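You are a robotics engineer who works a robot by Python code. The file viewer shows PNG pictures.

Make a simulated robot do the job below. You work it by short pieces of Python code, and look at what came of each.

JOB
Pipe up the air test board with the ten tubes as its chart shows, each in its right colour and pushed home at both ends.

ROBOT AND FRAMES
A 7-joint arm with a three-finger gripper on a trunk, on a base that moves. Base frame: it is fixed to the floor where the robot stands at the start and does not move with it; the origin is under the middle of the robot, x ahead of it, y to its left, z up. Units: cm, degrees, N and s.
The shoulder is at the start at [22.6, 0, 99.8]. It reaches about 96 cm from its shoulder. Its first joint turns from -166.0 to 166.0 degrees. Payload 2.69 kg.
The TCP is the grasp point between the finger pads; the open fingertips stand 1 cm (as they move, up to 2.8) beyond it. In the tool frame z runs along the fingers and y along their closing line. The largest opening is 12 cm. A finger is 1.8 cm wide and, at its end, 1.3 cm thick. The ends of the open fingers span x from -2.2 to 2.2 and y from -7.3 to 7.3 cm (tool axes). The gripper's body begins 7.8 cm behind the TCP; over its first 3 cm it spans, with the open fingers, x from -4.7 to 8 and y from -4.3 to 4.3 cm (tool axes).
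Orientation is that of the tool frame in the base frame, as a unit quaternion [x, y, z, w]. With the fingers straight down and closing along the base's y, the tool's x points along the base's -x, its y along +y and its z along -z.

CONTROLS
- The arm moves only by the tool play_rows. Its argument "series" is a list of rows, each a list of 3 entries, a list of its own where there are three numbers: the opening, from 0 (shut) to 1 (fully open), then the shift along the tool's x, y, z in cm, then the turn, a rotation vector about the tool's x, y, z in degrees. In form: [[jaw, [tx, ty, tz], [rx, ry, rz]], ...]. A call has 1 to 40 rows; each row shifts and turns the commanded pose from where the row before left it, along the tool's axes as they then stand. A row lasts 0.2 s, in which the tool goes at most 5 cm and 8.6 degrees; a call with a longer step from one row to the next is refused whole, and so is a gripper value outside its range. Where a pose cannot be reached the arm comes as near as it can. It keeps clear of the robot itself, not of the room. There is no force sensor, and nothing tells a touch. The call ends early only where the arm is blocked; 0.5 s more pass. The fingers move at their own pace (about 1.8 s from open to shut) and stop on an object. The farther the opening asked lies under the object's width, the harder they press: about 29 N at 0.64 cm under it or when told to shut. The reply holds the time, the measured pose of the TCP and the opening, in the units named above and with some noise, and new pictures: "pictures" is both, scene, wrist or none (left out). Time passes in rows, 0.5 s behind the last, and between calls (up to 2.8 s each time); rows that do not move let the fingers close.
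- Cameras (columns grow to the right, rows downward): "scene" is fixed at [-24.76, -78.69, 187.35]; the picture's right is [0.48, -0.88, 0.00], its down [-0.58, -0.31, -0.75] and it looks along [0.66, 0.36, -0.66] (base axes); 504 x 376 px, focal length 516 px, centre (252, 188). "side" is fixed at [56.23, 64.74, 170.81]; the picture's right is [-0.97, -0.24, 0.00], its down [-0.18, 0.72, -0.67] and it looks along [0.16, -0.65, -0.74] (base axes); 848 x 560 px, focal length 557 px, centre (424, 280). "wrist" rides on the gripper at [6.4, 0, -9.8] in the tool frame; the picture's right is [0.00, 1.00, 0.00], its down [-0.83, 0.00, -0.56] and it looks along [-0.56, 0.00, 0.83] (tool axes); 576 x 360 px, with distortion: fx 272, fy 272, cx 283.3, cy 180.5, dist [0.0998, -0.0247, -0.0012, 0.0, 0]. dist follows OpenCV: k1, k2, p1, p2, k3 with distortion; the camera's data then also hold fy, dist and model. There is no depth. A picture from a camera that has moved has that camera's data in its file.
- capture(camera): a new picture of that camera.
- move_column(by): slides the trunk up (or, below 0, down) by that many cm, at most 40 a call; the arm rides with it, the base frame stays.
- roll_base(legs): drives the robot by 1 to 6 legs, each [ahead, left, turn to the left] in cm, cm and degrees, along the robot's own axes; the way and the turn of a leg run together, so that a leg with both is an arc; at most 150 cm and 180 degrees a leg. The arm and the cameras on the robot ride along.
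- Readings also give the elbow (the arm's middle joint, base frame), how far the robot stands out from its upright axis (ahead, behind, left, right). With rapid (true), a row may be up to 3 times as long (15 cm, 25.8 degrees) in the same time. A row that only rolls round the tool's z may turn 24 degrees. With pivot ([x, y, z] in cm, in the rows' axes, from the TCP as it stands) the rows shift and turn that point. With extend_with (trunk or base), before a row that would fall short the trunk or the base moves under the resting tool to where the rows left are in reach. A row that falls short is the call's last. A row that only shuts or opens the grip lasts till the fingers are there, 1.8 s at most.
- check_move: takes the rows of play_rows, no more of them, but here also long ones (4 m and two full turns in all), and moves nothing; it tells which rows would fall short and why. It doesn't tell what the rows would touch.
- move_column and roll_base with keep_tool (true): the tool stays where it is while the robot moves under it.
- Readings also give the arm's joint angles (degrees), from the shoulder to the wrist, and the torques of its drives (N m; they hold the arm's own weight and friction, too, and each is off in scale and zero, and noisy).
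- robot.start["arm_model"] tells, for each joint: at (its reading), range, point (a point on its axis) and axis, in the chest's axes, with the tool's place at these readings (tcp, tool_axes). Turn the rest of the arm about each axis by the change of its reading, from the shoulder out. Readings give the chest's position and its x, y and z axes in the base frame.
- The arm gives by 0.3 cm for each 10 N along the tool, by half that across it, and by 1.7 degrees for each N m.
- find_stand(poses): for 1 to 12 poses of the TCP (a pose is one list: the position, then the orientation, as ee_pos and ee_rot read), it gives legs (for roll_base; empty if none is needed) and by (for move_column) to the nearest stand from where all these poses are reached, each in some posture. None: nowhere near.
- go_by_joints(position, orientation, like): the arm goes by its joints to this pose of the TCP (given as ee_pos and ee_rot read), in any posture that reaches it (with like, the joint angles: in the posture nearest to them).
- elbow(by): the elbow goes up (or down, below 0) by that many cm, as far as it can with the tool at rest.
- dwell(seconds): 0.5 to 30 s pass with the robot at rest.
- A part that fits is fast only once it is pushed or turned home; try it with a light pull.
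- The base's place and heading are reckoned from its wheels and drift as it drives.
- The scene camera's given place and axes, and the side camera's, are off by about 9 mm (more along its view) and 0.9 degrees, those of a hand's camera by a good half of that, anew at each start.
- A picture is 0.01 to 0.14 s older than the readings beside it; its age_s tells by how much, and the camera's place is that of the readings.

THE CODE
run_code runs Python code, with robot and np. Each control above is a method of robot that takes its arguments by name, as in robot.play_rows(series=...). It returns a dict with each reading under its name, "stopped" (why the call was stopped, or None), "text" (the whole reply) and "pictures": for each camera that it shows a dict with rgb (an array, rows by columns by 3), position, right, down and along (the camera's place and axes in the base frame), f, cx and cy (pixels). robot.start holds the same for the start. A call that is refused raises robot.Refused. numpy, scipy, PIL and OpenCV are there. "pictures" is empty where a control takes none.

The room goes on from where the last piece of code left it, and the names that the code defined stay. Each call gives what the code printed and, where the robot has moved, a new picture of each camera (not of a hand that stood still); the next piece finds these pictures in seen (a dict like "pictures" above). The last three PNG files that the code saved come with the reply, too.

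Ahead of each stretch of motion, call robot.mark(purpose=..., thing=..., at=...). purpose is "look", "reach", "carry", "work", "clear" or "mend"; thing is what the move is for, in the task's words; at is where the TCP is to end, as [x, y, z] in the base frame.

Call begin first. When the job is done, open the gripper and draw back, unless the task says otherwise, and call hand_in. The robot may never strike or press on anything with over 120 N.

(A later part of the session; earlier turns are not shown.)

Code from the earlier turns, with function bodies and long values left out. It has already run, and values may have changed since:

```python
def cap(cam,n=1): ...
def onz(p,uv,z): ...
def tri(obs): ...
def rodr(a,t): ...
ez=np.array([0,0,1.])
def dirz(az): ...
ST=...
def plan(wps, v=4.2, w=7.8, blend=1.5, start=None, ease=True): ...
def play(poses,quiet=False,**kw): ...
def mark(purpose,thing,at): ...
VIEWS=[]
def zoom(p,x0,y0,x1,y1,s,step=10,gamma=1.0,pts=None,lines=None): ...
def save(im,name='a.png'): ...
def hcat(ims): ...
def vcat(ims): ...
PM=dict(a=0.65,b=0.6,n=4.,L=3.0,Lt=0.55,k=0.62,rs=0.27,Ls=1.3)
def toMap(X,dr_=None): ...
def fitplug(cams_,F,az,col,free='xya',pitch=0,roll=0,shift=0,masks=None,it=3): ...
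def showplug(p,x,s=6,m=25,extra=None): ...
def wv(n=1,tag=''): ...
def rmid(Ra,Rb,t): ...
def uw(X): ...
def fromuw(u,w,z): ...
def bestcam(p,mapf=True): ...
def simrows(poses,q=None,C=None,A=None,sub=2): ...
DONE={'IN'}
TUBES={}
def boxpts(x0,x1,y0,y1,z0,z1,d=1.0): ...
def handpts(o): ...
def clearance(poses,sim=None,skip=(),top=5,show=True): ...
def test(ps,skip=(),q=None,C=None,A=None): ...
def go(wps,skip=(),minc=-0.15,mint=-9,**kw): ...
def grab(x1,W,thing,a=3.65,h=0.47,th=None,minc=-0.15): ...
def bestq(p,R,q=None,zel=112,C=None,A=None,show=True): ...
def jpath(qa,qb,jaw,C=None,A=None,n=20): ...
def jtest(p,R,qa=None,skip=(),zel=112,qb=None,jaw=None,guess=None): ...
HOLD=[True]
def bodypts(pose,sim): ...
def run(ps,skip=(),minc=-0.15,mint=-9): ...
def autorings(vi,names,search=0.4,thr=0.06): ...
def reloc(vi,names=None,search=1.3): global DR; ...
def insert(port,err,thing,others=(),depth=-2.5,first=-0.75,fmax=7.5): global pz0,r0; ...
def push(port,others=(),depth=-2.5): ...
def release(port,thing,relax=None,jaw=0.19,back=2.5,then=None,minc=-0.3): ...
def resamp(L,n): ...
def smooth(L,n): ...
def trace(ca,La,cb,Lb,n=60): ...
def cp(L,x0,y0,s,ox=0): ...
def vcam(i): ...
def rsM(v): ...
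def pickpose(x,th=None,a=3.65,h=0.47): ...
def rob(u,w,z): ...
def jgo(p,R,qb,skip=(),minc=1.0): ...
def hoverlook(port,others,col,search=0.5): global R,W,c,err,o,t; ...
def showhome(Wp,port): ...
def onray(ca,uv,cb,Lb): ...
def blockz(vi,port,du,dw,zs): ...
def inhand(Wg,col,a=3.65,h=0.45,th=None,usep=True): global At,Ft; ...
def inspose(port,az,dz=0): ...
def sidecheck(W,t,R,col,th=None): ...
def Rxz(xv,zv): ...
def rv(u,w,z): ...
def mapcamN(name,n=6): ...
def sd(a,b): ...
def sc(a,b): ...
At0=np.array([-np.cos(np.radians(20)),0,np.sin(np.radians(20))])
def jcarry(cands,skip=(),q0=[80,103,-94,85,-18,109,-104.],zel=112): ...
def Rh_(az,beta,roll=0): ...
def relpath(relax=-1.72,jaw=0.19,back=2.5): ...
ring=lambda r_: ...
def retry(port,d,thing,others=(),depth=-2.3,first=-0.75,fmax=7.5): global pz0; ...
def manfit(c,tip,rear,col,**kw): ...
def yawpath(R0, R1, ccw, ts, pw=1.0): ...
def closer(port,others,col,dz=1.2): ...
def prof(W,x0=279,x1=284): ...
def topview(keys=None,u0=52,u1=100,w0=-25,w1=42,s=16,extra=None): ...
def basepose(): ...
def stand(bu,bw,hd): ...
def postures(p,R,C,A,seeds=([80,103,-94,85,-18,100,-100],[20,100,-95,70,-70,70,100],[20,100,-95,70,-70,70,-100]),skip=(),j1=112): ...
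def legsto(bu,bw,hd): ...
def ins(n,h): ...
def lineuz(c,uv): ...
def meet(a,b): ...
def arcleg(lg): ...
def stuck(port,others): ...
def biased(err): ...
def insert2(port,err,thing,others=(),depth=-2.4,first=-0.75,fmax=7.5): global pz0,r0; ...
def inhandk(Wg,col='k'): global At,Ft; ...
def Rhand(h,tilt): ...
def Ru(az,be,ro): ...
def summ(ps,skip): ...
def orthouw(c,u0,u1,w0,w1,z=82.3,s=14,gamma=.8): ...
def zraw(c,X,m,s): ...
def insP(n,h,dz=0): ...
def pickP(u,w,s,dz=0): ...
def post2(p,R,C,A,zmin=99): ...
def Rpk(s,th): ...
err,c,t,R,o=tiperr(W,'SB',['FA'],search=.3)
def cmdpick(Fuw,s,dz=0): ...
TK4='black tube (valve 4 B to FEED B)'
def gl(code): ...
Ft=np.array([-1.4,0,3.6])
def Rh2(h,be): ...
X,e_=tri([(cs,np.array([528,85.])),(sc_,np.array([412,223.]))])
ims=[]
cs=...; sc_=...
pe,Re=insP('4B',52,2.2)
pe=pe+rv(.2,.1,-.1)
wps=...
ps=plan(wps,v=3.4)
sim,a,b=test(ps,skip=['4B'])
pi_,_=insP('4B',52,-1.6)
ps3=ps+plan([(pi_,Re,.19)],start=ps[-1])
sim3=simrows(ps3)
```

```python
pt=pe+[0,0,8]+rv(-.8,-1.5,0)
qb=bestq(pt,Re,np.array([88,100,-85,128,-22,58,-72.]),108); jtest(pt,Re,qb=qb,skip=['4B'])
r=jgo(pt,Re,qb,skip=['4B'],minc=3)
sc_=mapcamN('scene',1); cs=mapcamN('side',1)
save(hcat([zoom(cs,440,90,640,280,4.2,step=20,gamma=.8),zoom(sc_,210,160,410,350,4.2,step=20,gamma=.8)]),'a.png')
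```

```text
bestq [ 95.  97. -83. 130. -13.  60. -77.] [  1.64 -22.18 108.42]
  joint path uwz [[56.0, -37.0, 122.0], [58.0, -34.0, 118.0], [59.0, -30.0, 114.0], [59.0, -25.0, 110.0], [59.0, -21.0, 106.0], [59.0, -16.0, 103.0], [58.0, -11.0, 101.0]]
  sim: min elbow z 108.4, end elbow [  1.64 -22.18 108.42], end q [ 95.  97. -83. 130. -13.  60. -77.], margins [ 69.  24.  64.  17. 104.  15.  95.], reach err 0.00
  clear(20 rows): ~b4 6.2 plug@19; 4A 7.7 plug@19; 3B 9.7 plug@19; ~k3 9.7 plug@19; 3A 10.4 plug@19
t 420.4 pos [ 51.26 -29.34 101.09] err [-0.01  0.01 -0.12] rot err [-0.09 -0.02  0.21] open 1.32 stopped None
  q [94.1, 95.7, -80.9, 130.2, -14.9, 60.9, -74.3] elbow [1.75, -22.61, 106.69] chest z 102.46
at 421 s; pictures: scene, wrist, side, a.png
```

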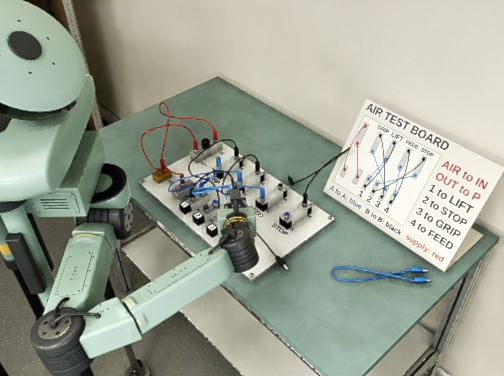

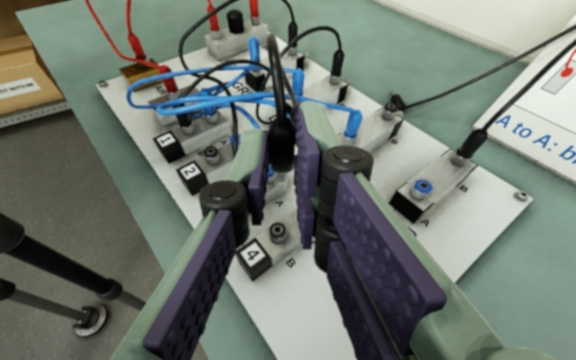

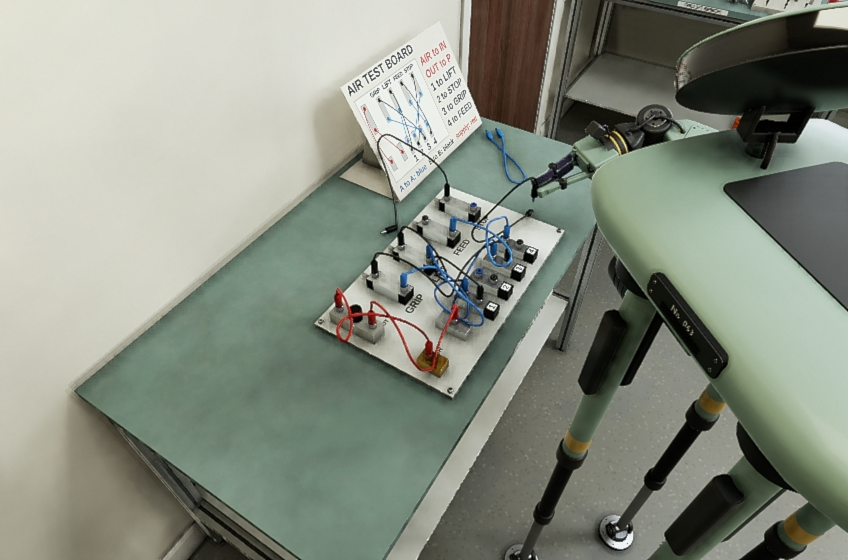

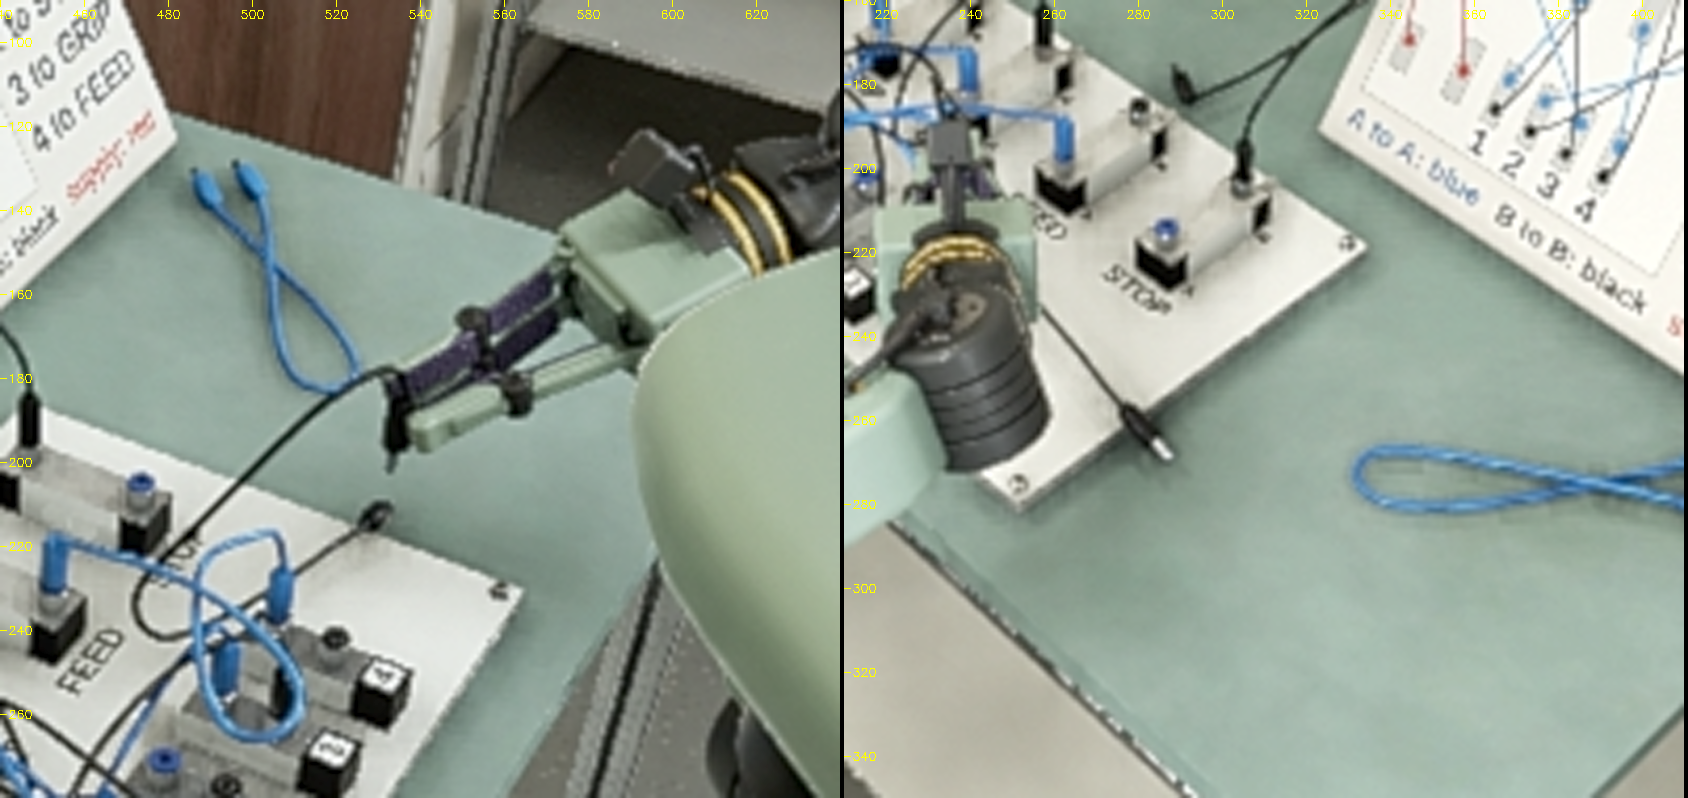

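```python
pe2=pe+[0,0,.25]
r=go([(pe2+[0,0,2.5]+rv(-.3,-.4,0),Re),(pe2,Re)],skip=['4B'],v=3.0)
hoverlook('4B',['SA','2A'],'k')
cs=mapcamN('side',2); sc_=mapcamN('scene',2); save(hcat([zoom(cs,440,150,600,290,5.5,step=20,gamma=.8),zoom(sc_,200,160,350,310,5.2,step=20,gamma=.8)]),'b.png')
```

```text
sim: min elbow z 103.4, end elbow [  1.71 -23.24 103.37], end q [ 93.  92. -92. 133. -23.  55. -79.], margins [ 70.  29.  55.  14. 141.  55.  93.], reach err 0.00
  clear(5 rows): 4A 2.1 plug@4; ~b4 2.5 tip@4; coil4 3.6 plug@4; v4 3.9 plug@4; 3B 4.9 plug@4
t 422.2 pos [ 52.57 -28.16  93.26] err [ 0.03  0.06 -0.2 ] rot err [-0.03 -0.1  -0.05] open 1.32 stopped None
  q [93.1, 90.0, -94.5, 133.3, -25.2, 54.9, -79.7] elbow [1.7, -23.21, 103.5] chest z 103.81
  view 115 over 4B cam-cmd [-0.2  -0.19 -0.28] [-0.09 -0.18 -0.05]
  ring 4B [281.5  198.46] 0.044  ring SA [484.36 140.48] 0.018  ring 2A [223.27  87.74] 0.469
  pnp [-0.03  0.12  0.01 -0.01 -0.03  0.11] 0.1 tip-port (u,w,z) [ 0.02 -0.03  2.08] axis [ 0. -0. -1.]
at 423 s; pictures: scene, wrist, side, a.png, b.png
```

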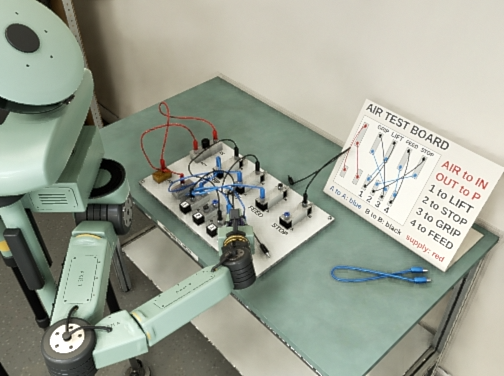

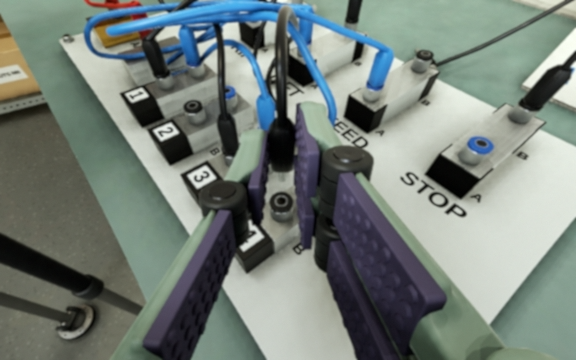

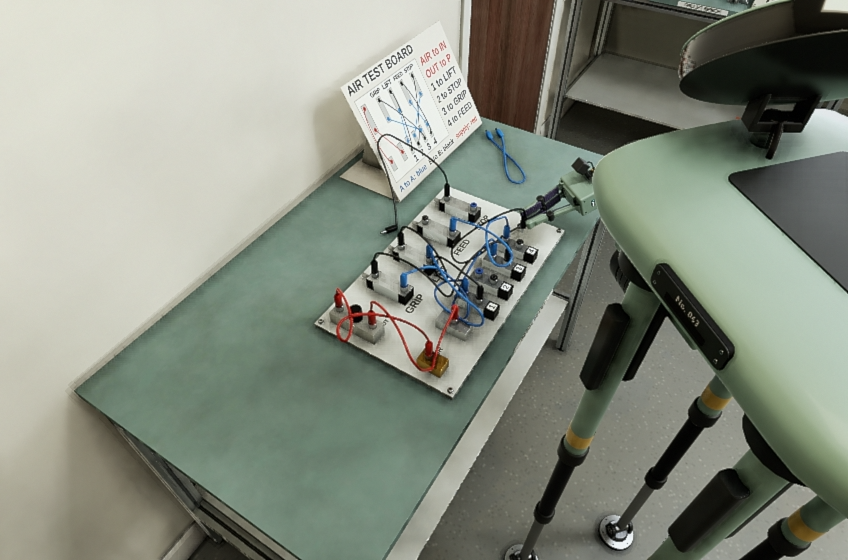

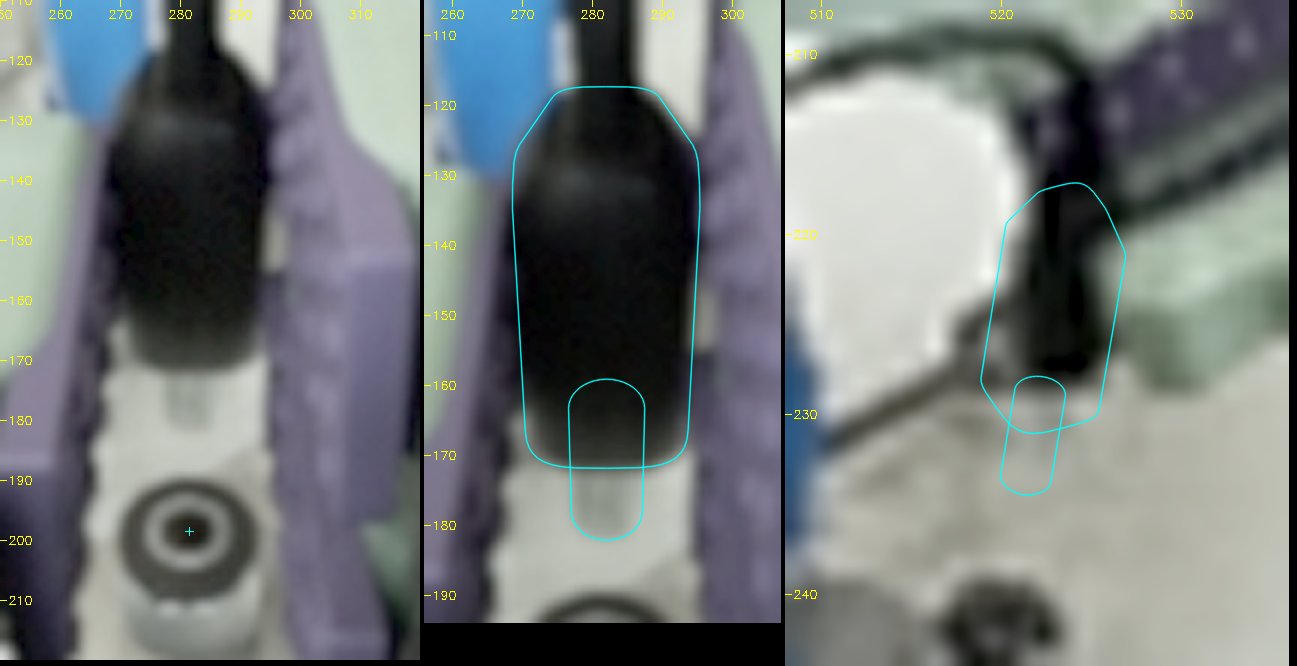

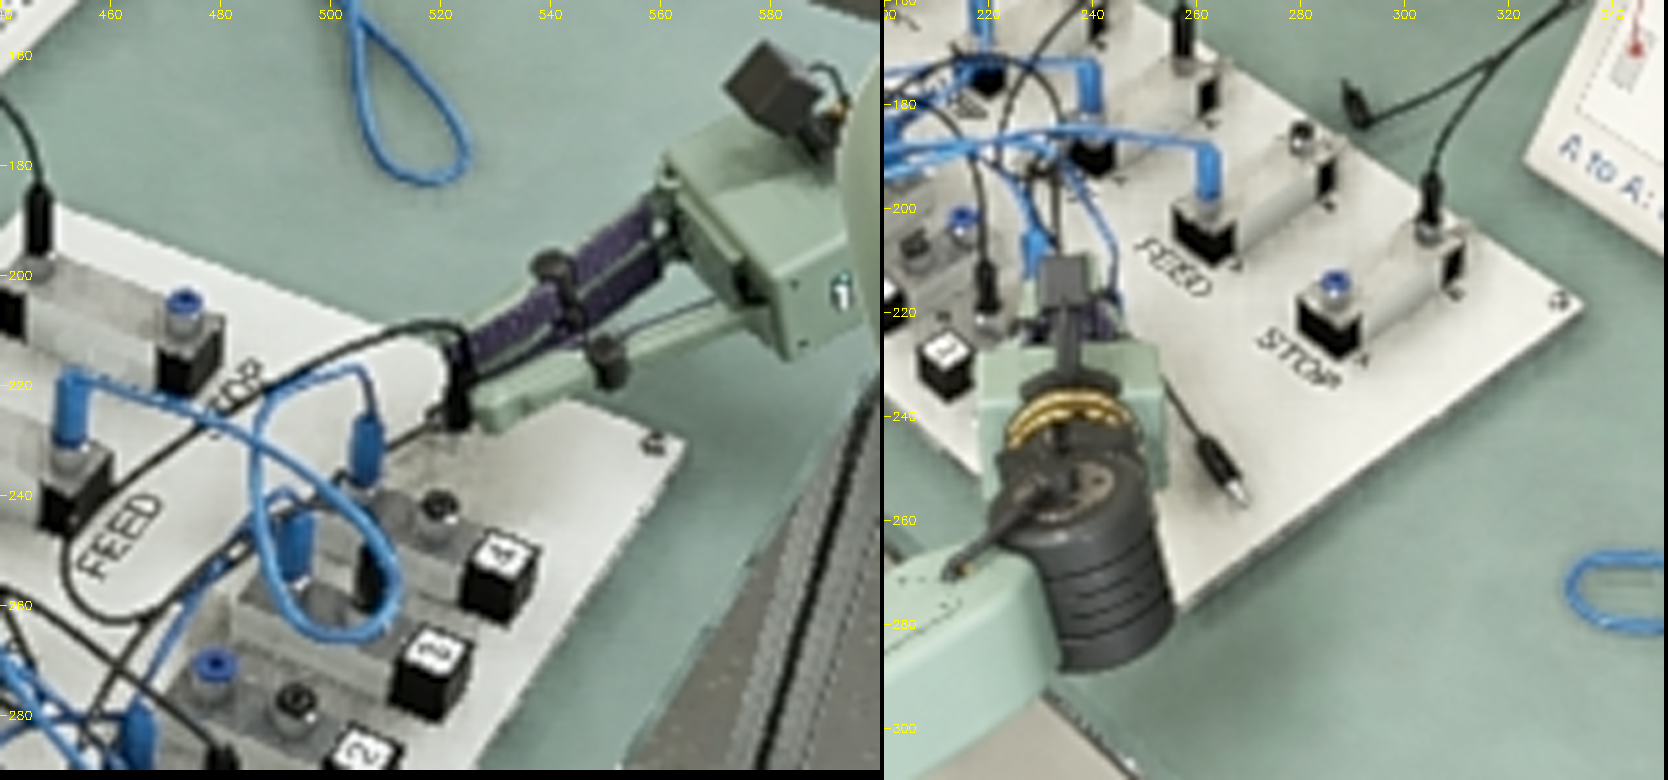

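```python
Wp=insert('4B',biased(err),TK4,depth=-2.45); showhome(Wp,'4B')
cs=mapcamN('side',4); sc_=mapcamN('scene',4); save(hcat([zoom(cs,440,150,600,290,5.5,step=20,gamma=.8),zoom(sc_,200,160,350,310,5.2,step=20,gamma=.8)]),'b.png')
```

```text
entered: F [ 3.06  0.66 -3.77] err [-0.01  0.12  0.06] open 1.32
  pushed: F [  1.11   1.16 -23.11] err [-0.05  0.06  0.7 ] open 1.32
  view 116 home 4B cam-cmd [-0.26 -0.1   0.51] [ 0.56 -1.17 -0.04]
at 426 s; pictures: scene, wrist, side, a.png, b.png
```

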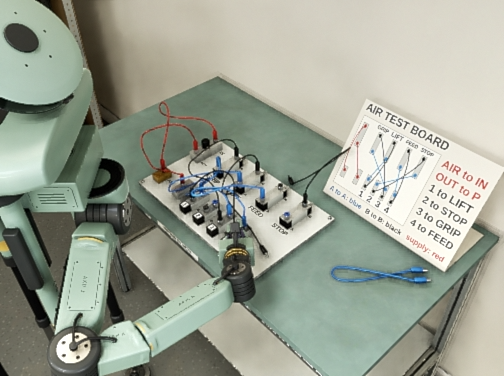

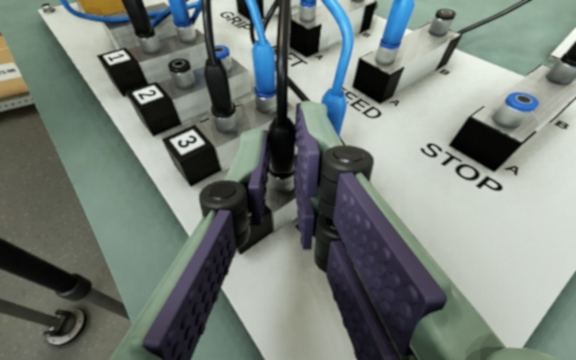

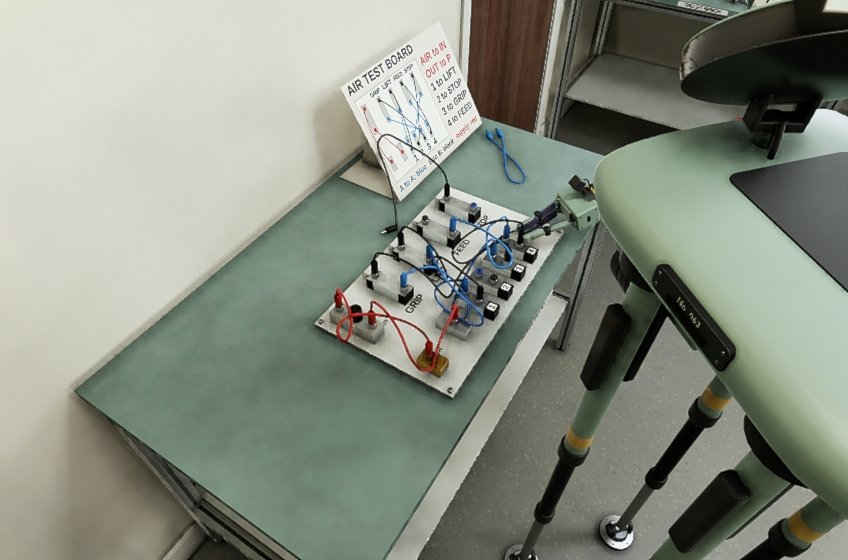

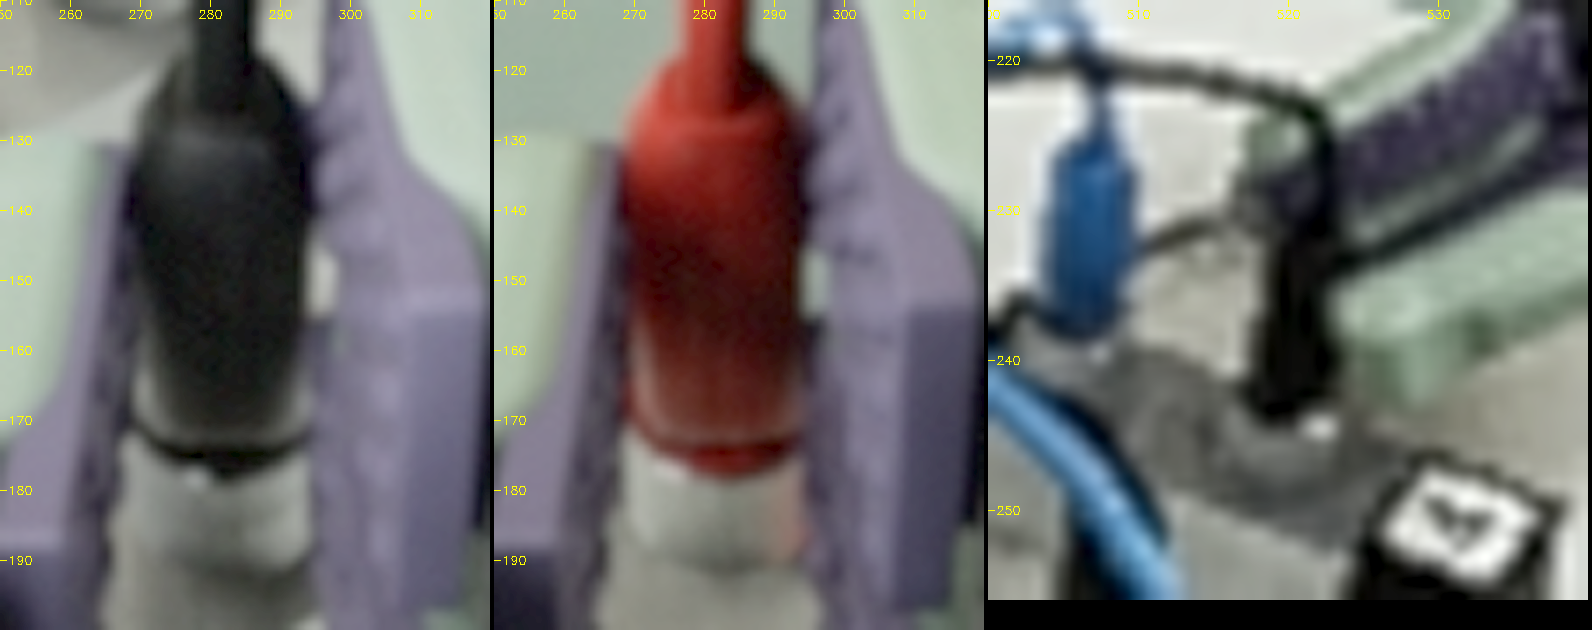

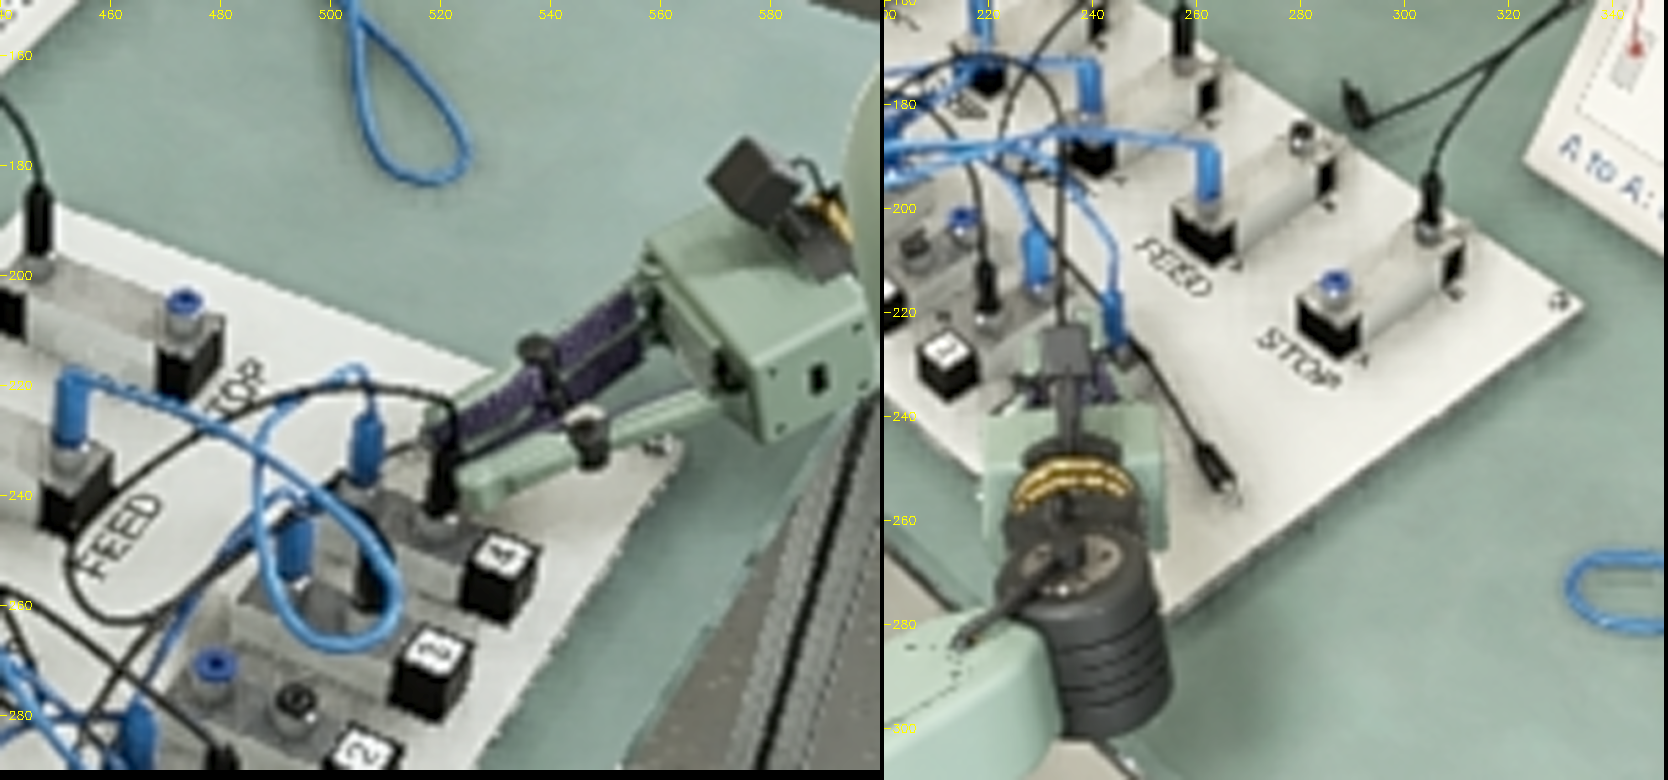

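```python
ZB=83.1+0.6
a_t=onz(sc_,np.array([268.7,256.5]),ZB); a_r=onz(sc_,np.array([260.5,244.5]),ZB); sdir=(a_t-a_r)/np.linalg.norm(a_t-a_r)
xk,e_,E=fitplug([sc_],a_t-1.5*sdir,np.degrees(np.arctan2(sdir[1],sdir[0])),'k'); print(xk,uw(xk[:3]),xk[3]+18.69,e_)
save(showplug(sc_,xk,14,12),'a.png')
TUBES['k4']=resamp(np.array([[61.9,-6.45,90.2],[62.3,-6,93],[64,-4,95],[67,-1,94.5],[70.5,2,91.5],[73.5,5,87],[72.5,6,84],[70,3,83.5],[68,-5,83.5],[66,-13,83.6]]),40)
DONE.add('4B'); HOLD[0]=False
for dy in (0,-10,-20,-28):
    xx=xk.copy(); xx[3]+=dy; pp,Rp=pickpose(xx); print(dy,round(xx[3]+18.69+180),end=''); b=clearance([(pp,Rp,.28)],top=8)
DONE.discard('4B'); HOLD[0]=True
```

```text
[  55.82  -35.99   83.7  -122.6     0.      0.  ] [ 64.41 -16.2   83.7 ] -103.90757830670833 0.28425703023292415
0 76  clear(1 rows): ~b4 -0.9 cam@0; ~k4 -0.1 cam@0; board 0.1 tip@0; table 1.3 tip@0; 4B 2.8 body@0; 4A 2.9 cam@0; ~b2 2.9 cam@0; 3A 3.2 cam@0
-10 66  clear(1 rows): board 0.1 tip@0; table 1.3 tip@0; ~b4 1.3 cam@0; ~k4 1.3 tip@0; 4A 2.9 body@0; 4B 3.0 body@0; v4 3.7 knuckle@0; coil4 4.3 knuckle@0
-20 56  clear(1 rows): board 0.1 tip@0; table 1.3 tip@0; ~b4 1.4 body@0; ~k4 1.4 tip@0; 4A 2.8 body@0; v4 3.5 knuckle@0; 4B 3.7 link@0; FA 4.2 cam@0
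-28 48  clear(1 rows): board 0.1 tip@0; ~k4 1.0 tip@0; table 1.3 tip@0; ~b4 1.7 body@0; 4A 2.9 body@0; v4 3.5 knuckle@0; FA 4.0 cam@0; 4B 4.1 knuckle@0
at 426 s; pictures: a.png
```

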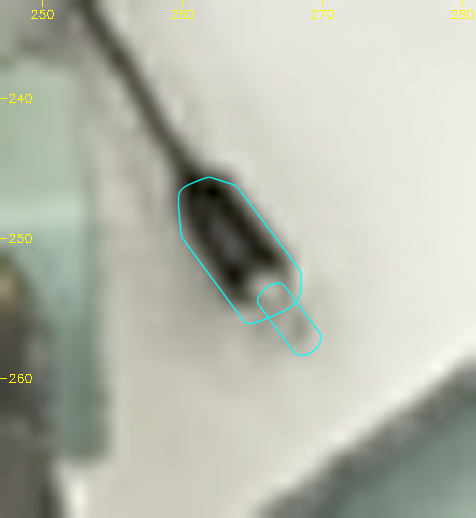

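```python
xx=xk.copy(); xx[3]-=14; pp,Rp=pickpose(xx); pre,w0,bk=relpath(); R_=ST['R']
then=[(w0[0]+bk*1.5+[0,0,3.5],rmid(R_,Rp,.15),.24),(pp+[0,0,8]+rv(-2.5,-2.5,0),rmid(R_,Rp,.65),.26),(pp+[0,0,3.2],Rp,.26)]
DONE.add('4B'); HOLD[0]=False
ps=pre+plan([w0]+then,start=pre[-1],v=3.6,blend=1.0)
sim,a,b=test(ps,skip=['4B']); b2_=clearance(ps[4:],sim[4:],top=7)
assert min(v[0] for k,v in b.items() if k[0]!='~')>0.2 and a[2]<.3 and min(v[0] for k,v in b2_.items() if k[0]!='~')>1
mark('reach',TK4,pp); r=play(ps)
Wh=wv(1,'over k4 second'); cb=bestcam(Wh)
x1,e_,E=fitplug([cb],xk[:3],xk[3],'k',shift=14); print(x1,uw(x1[:3]),e_)
save(showplug(cb,x1,6,25),'a.png')
```

```text
sim: min elbow z 101.7, end elbow [ 26.83 -37.95 117.22], end q [ 44. 111. -87. 127. -79.  98. -23.], margins [69.  5. 47. 15. 85. 17. 89.], reach err 0.00
  clear(16 rows): ~k4 0.5 tip@0; 4A 0.8 tip@1; v4 1.2 tip@0; ~b4 1.2 tip@1; coil4 1.3 tip@0
  clear(12 rows): ~k4 3.0 tip@11; board 3.3 tip@11; ~b4 3.3 cam@11; 4A 4.1 knuckle@11; 4B 4.1 knuckle@11; table 4.5 tip@11; v4 4.7 tip@11
t 430.1 pos [ 55.71 -35.05  89.82] err [ 0.07 -0.03  0.05] rot err [ 0.09 -0.09  0.13] open 3.13 stopped None
  q [44.4, 117.4, -89.9, 126.3, -75.7, 92.4, -24.5] elbow [27.41, -36.66, 120.31] chest z 103.82
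  view 117 over k4 second cam-cmd [ 0.01 -0.12  0.25] [0.05 0.02 0.09]
[  55.85  -35.66   83.7  -127.81    0.      0.  ] [ 64.34 -15.88  83.7 ] 0.9717597554488038
at 430 s; pictures: scene, wrist, side, a.png
```

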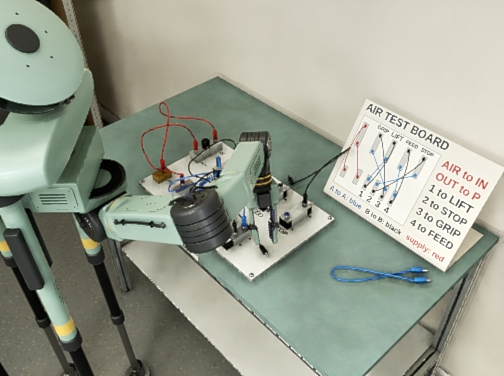

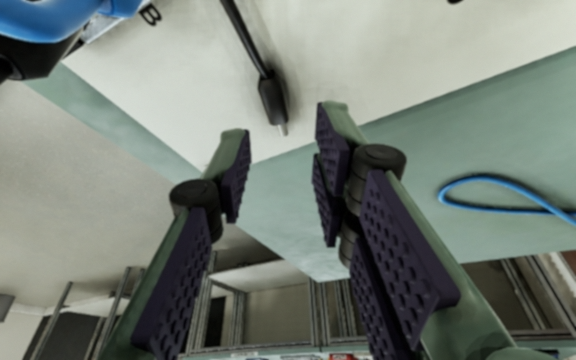

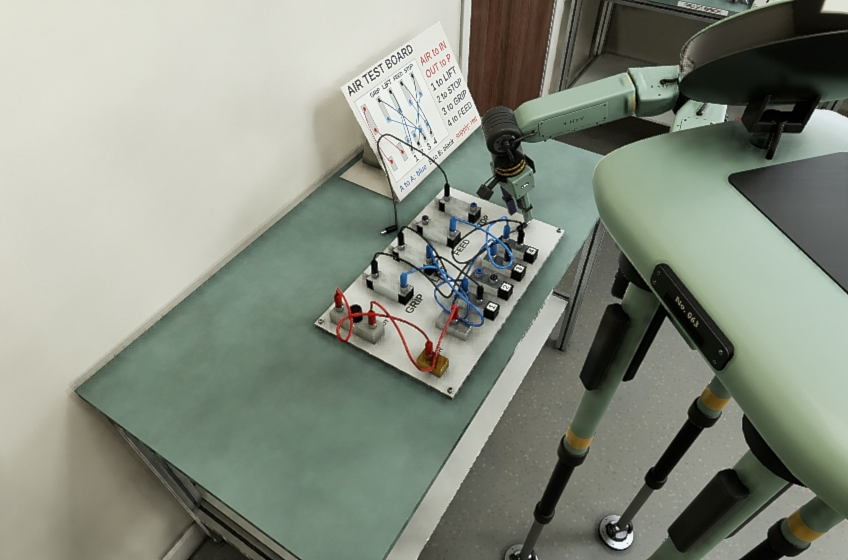

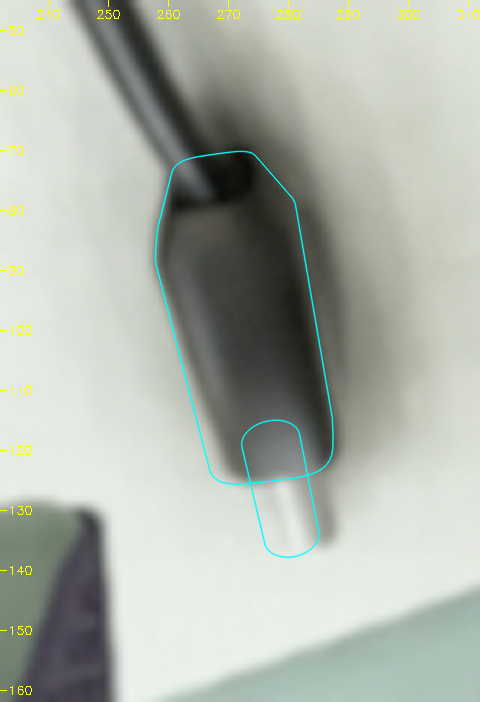

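```python
mid=x1[:3]+fromuw(.07,0,0)-1.8*dirz(-124.5); xx=x1.copy(); xx[3]=-134; xx[:3]=mid+1.8*dirz(-134)
r=grab(xx,Wh,TK4,minc=-.35)
Wg=wv(1,'gripped k4 second'); im=inhandk(Wg); HOLD[0]=True; save(im,'a.png')
R0=ST['R']; p0=ST['p']
for h in (52,58):
    pe,Re=insP('FB',h,2.2)
    wps=[(p0+[0,0,4]+rv(0,-1,0),R0),(rob(68,-21,98),rmid(R0,Re,.3)),(rob(76,-17,106),rmid(R0,Re,.7)),(pe+[0,0,8]+rv(-1,-2,0),Re),(pe,Re)]
    ps=plan(wps); sim,a,b=test(ps,skip=['FB','k4']); clearance(ps[3:],sim[3:],skip=['FB','k4'])
    print([uw(toMap(s_[1][3])).round(0).tolist() for s_ in sim[::3]])
    pi_,_=insP('FB',h,-1.6); ps3=ps+plan([(pi_,Re,.19)],start=ps[-1]); sim3=simrows(ps3); clearance(ps3[-1:],sim3[-1:],skip=['FB','k4'],top=7); print(uw(toMap(sim3[-1][1][3])),sim3[-1][0].round(0))
```

```text
sim: min elbow z 114.4, end elbow [ 26.98 -38.98 114.36], end q [ 44. 107. -90. 129. -84.  98. -22.], margins [120.  11.  57.  18.  80.  17. 149.], reach err 0.00
  clear(6 rows): board -0.0 tip@5; ~k4 0.1 tip@5; table 1.1 tip@3; ~b4 1.2 cam@5; 4A 2.7 body@5
t 432.2 pos [ 55.47 -34.34  86.46] err [0.07 0.01 0.05] rot err [-0.06 -0.19 -0.18] open 1.34 stopped None
  q [43.4, 111.9, -92.1, 129.3, -81.8, 93.1, -22.3] elbow [27.6, -38.14, 117.24] chest z 103.89
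  view 118 gripped k4 second cam-cmd [0.08 0.07 0.23] [-0.09 -0.22 -0.13]
  in hand [-1.52  0.15  3.62] 1.35 pitch free [-1.93  0.26  3.77] [ 23.88 -67.79] 1.18
  Ft [-1.73 -0.02  3.74]
  sim: min elbow z 89.1, end elbow [ 22.42 -36.25  89.11], end q [ 52.  64. -75. 115. -65.  57. -43.], margins [107.  14.  58.  19.  83.  16. 126.], reach err 0.00
  clear(17 rows): board 1.6 plug@0; ~b4 1.7 cam@0; table 2.7 plug@0; ~k2 3.6 link@16; c3 3.8 plug@16
  clear(14 rows): ~k2 3.6 link@13; c3 3.8 plug@13; SB 3.8 link@13; FA 4.0 knuckle@13; ~b4 4.6 knuckle@13
[[39.0, -27.0, 116.0], [33.0, -28.0, 114.0], [32.0, -29.0, 110.0], [34.0, -30.0, 106.0], [35.0, -29.0, 97.0], [35.0, -27.0, 90.0]]
  clear(1 rows): c3 -0.0 plug@0; SA 1.4 box@0; FA 1.6 knuckle@0; SB 1.9 link@0; ~k2 2.4 link@0; board 2.7 plug@0; ~b4 2.7 knuckle@0
[ 34.09 -25.5   86.95] [ 54.  61. -79. 115. -67.  57. -46.]
  sim: min elbow z 89.7, end elbow [ 24.03 -36.99  89.66], end q [ 49.  65. -74. 110. -59.  62. -50.], margins [107.  14.  58.  19.  83.  16. 122.], reach err 0.00
  clear(17 rows): board 1.6 plug@0; ~b4 1.7 cam@0; table 2.7 plug@0; ~k2 2.8 link@16; SB 3.4 link@16
  clear(14 rows): ~k2 2.8 link@13; SB 3.4 link@13; c3 3.8 plug@13; FA 4.3 tip@13; ~b4 5.0 knuckle@13
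[[39.0, -27.0, 116.0], [33.0, -28.0, 114.0], [33.0, -29.0, 111.0], [35.0, -30.0, 107.0], [36.0, -29.0, 97.0], [37.0, -27.0, 90.0]]
  clear(1 rows): c3 -0.0 plug@0; SB 1.1 link@0; SA 1.4 box@0; ~k2 1.5 link@0; FA 2.2 knuckle@0; board 2.7 plug@0; c4 3.0 box@0
[ 35.92 -25.76  87.57] [ 50.  62. -78. 110. -61.  62. -53.]
at 432 s; pictures: scene, wrist, side, a.png
```

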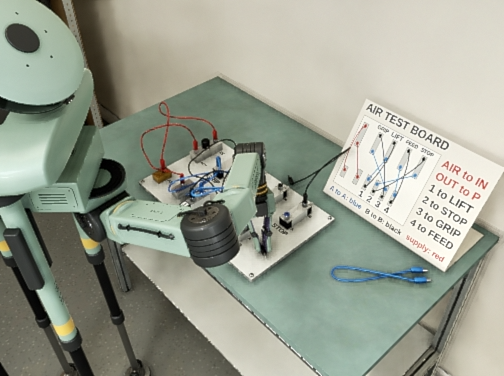

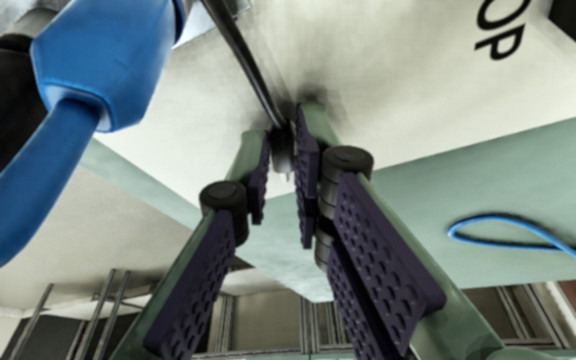

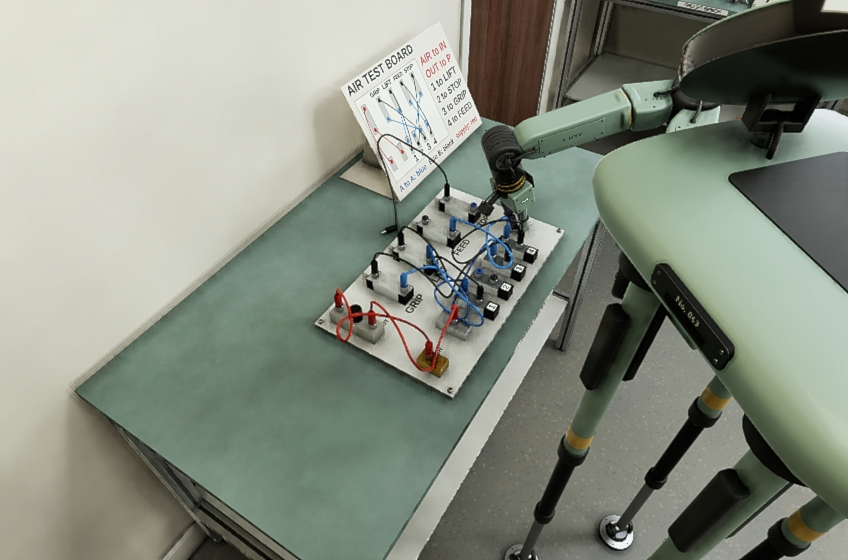

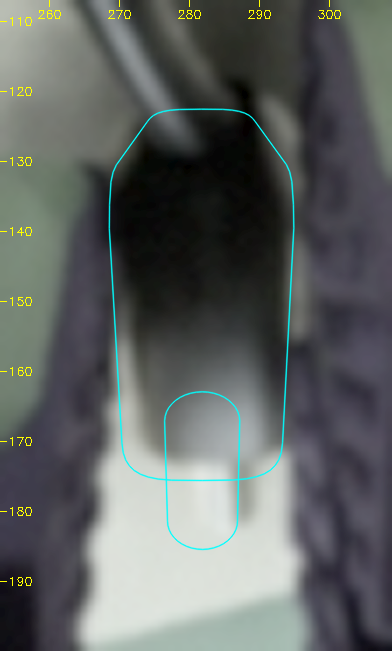

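```python
Wg2=cap('wrist',4); 
save(hcat([zoom(Wg2,255,105,310,195,9,gamma=.6,step=5),zoom(VIEWS[114],255,105,310,195,9,gamma=.6,step=5),zoom(VIEWS[115],255,105,310,195,9,gamma=.6,step=5)]),'a.png')
print(PM)
```

```text
{'a': 0.64, 'b': 0.6, 'n': 3.8, 'L': 2.92, 'Lt': 0.54, 'k': 0.61, 'rs': 0.3, 'Ls': 1.42}
at 432 s; pictures: a.png
```

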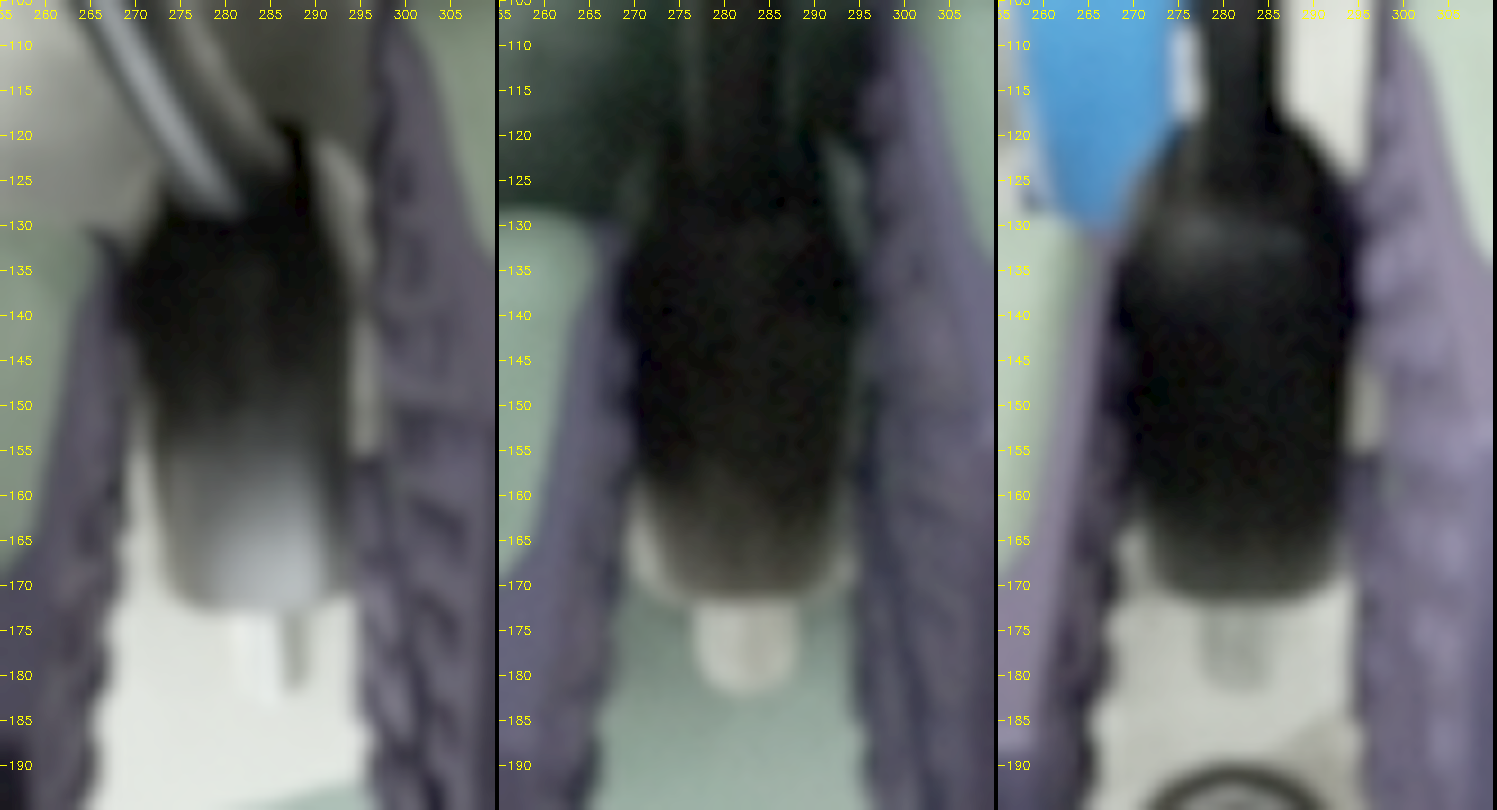

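```python
R=ST['R']; p=ST['p']; cen=p+R@(np.array([-1.5,0,3.63])-At0*1.8); Z=rodr(ez,np.radians(5.5)); R2=Z@R; s3=R2@At0
p2=cen+Z@(p-cen)+s3*.12+[0,0,-.08]
mark('mend',TK4,p2)
r=play([(p,R,.16),(p2,R2,.16),(p2,R2,0.0)])
Wg=wv(1,'regripped k4 second')
save(hcat([zoom(Wg,255,105,310,195,9,gamma=.6,step=5),zoom(VIEWS[114],255,105,310,195,9,gamma=.6,step=5)]),'a.png')
```

```text
t 433.6 pos [ 55.28 -34.43  86.5 ] err [ 0.01 -0.04  0.17] rot err [ 0.03 -0.11 -0.02] open 1.34 stopped None
  q [44.5, 111.8, -91.6, 130.8, -83.5, 92.5, -27.2] elbow [26.43, -38.2, 117.0] chest z 103.89
  view 119 regripped k4 second cam-cmd [0.1  0.03 0.32] [-0.07 -0.27  0.05]
at 434 s; pictures: scene, wrist, side, a.png
```

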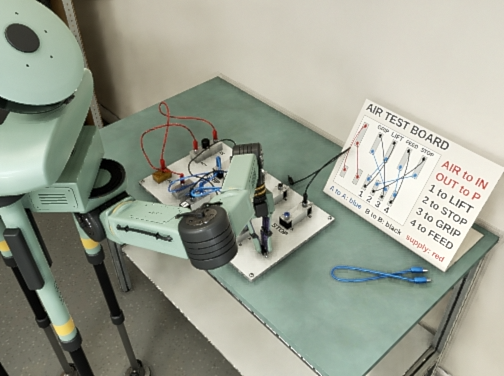

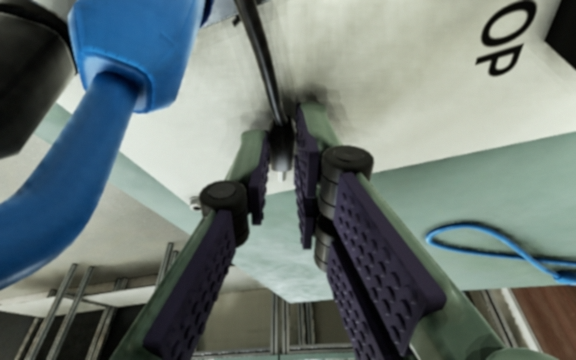

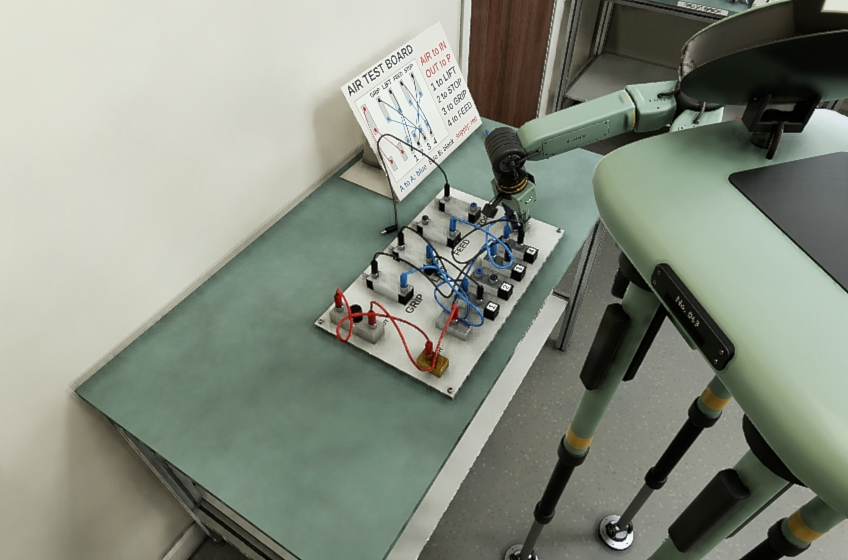

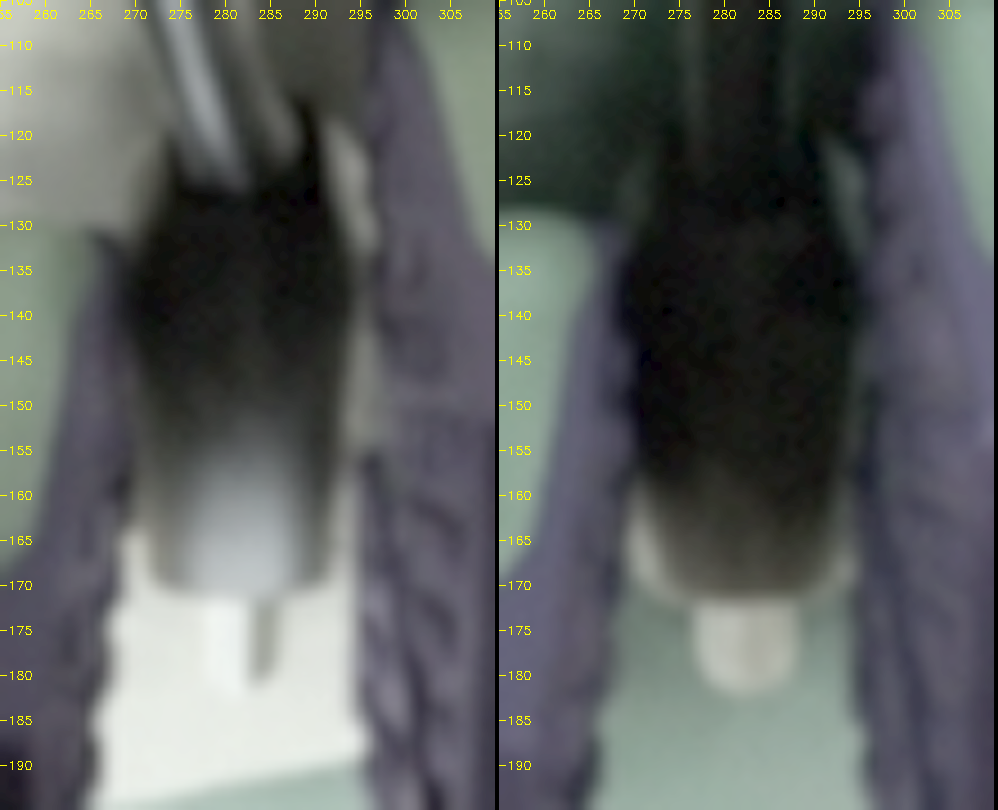

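```python
Ft=np.array([-1.42,-0.02,3.62]); At=At0.copy()
R0=ST['R']; p0=ST['p']; pe,Re=insP('FB',54,2.2); pe=pe+rv(.2,.15,-.1)
mark('carry',TK4,pe)
r=go([(p0+[0,0,4]+rv(0,-1,0),R0),(rob(67,-21,96),rmid(R0,Re,.2)),(rob(72,-24,103),rmid(R0,Re,.5))],skip=['k4'])
pt=pe+[0,0,8.5]+rv(-.5,-1,0)
qb=bestq(pt,Re,np.array([55,100,-88,112,-20,50,-75.]),110); jtest(pt,Re,qb=qb,skip=['FB','k4'])
r=jgo(pt,Re,qb,skip=['FB','k4'],minc=3)
r=go([(pe+[0,0,2.5],Re),(pe,Re)],skip=['FB','k4'],v=3.0)
hoverlook('FB',['SA'],'k')
cs=mapcamN('side',2); sc_=mapcamN('scene',2); save(hcat([zoom(cs,370,140,560,310,4.8,step=20,gamma=.8),zoom(sc_,180,120,350,280,5,step=20,gamma=.8)]),'b.png')
```

```text
sim: min elbow z 110.2, end elbow [ 19.87 -38.08 110.24], end q [ 54.  98. -67.  94. -60.  96. -57.], margins [107.  14.  59.  17.  81.  17. 115.], reach err 0.00
  clear(9 rows): ~b4 0.7 cam@0; board 1.4 plug@0; table 2.6 plug@0; 4A 4.2 link@0; 4B 4.2 link@0
t 435.9 pos [ 58.12 -46.36 102.9 ] err [-0.09  0.27 -0.1 ] rot err [-0.13  0.07  0.07] open 1.34 stopped None
  q [55.5, 100.1, -69.1, 94.1, -57.5, 94.2, -58.1] elbow [19.61, -37.88, 111.42] chest z 103.89
  bestq [ 55. 101. -88. 112. -17.  42. -69.] [ 19.8  -37.96 110.74]
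  joint path uwz [[71.0, -23.0, 103.0], [73.0, -19.0, 102.0], [75.0, -16.0, 102.0], [76.0, -13.0, 102.0], [78.0, -10.0, 102.0], [79.0, -8.0, 102.0], [80.0, -7.0, 102.0]]
  sim: min elbow z 110.7, end elbow [ 19.8  -37.96 110.74], end q [ 55. 101. -88. 112. -17.  42. -69.], margins [109.  23.  59.  35. 109.  23. 103.], reach err 0.00
  clear(20 rows): ~k2 6.2 tip@12; SB 7.7 plug@10; FA 8.9 plug@14; ~b4 9.5 plug@15; SA 9.7 plug@7
t 438.5 pos [ 73.79 -32.18 102.55] err [0.06 0.02 0.4 ] rot err [-0.06  0.08 -0.01] open 1.34 stopped None
  q [55.0, 99.0, -85.8, 112.0, -20.7, 43.2, -66.3] elbow [19.82, -38.02, 109.88] chest z 103.89
  sim: min elbow z 105.0, end elbow [ 20.49 -38.9  104.98], end q [ 53.  92. -95. 114. -26.  38. -72.], margins [109.  26.  52.  33. 138.  73. 100.], reach err 0.00
  clear(5 rows): ~k2 3.1 link@4; SB 3.3 link@4; c3 3.7 plug@4; FA 3.8 knuckle@4; ~b4 4.5 knuckle@4
t 440.4 pos [ 74.43 -31.47  94.09] err [-0.11 -0.04  0.44] rot err [ 0.08 -0.05  0.06] open 1.34 stopped None
  q [53.6, 92.6, -94.2, 113.6, -25.7, 38.5, -71.8] elbow [20.53, -39.14, 105.14] chest z 103.88
  view 120 over FB cam-cmd [-0.19 -0.05  0.44] [ 0.12 -0.1   0.12]
  ring FB [281.16 202.1 ] 0.029  ring SA [278.51 362.9 ] 0.666
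  pnp [-0.03 -0.08 -0.04 -0.02  0.01 -0.  ] 0.01 tip-port (u,w,z) [ 0.04 -0.04  2.5 ] axis [ 0.  0. -1.]
at 440 s; pictures: scene, wrist, side, a.png, b.png
```

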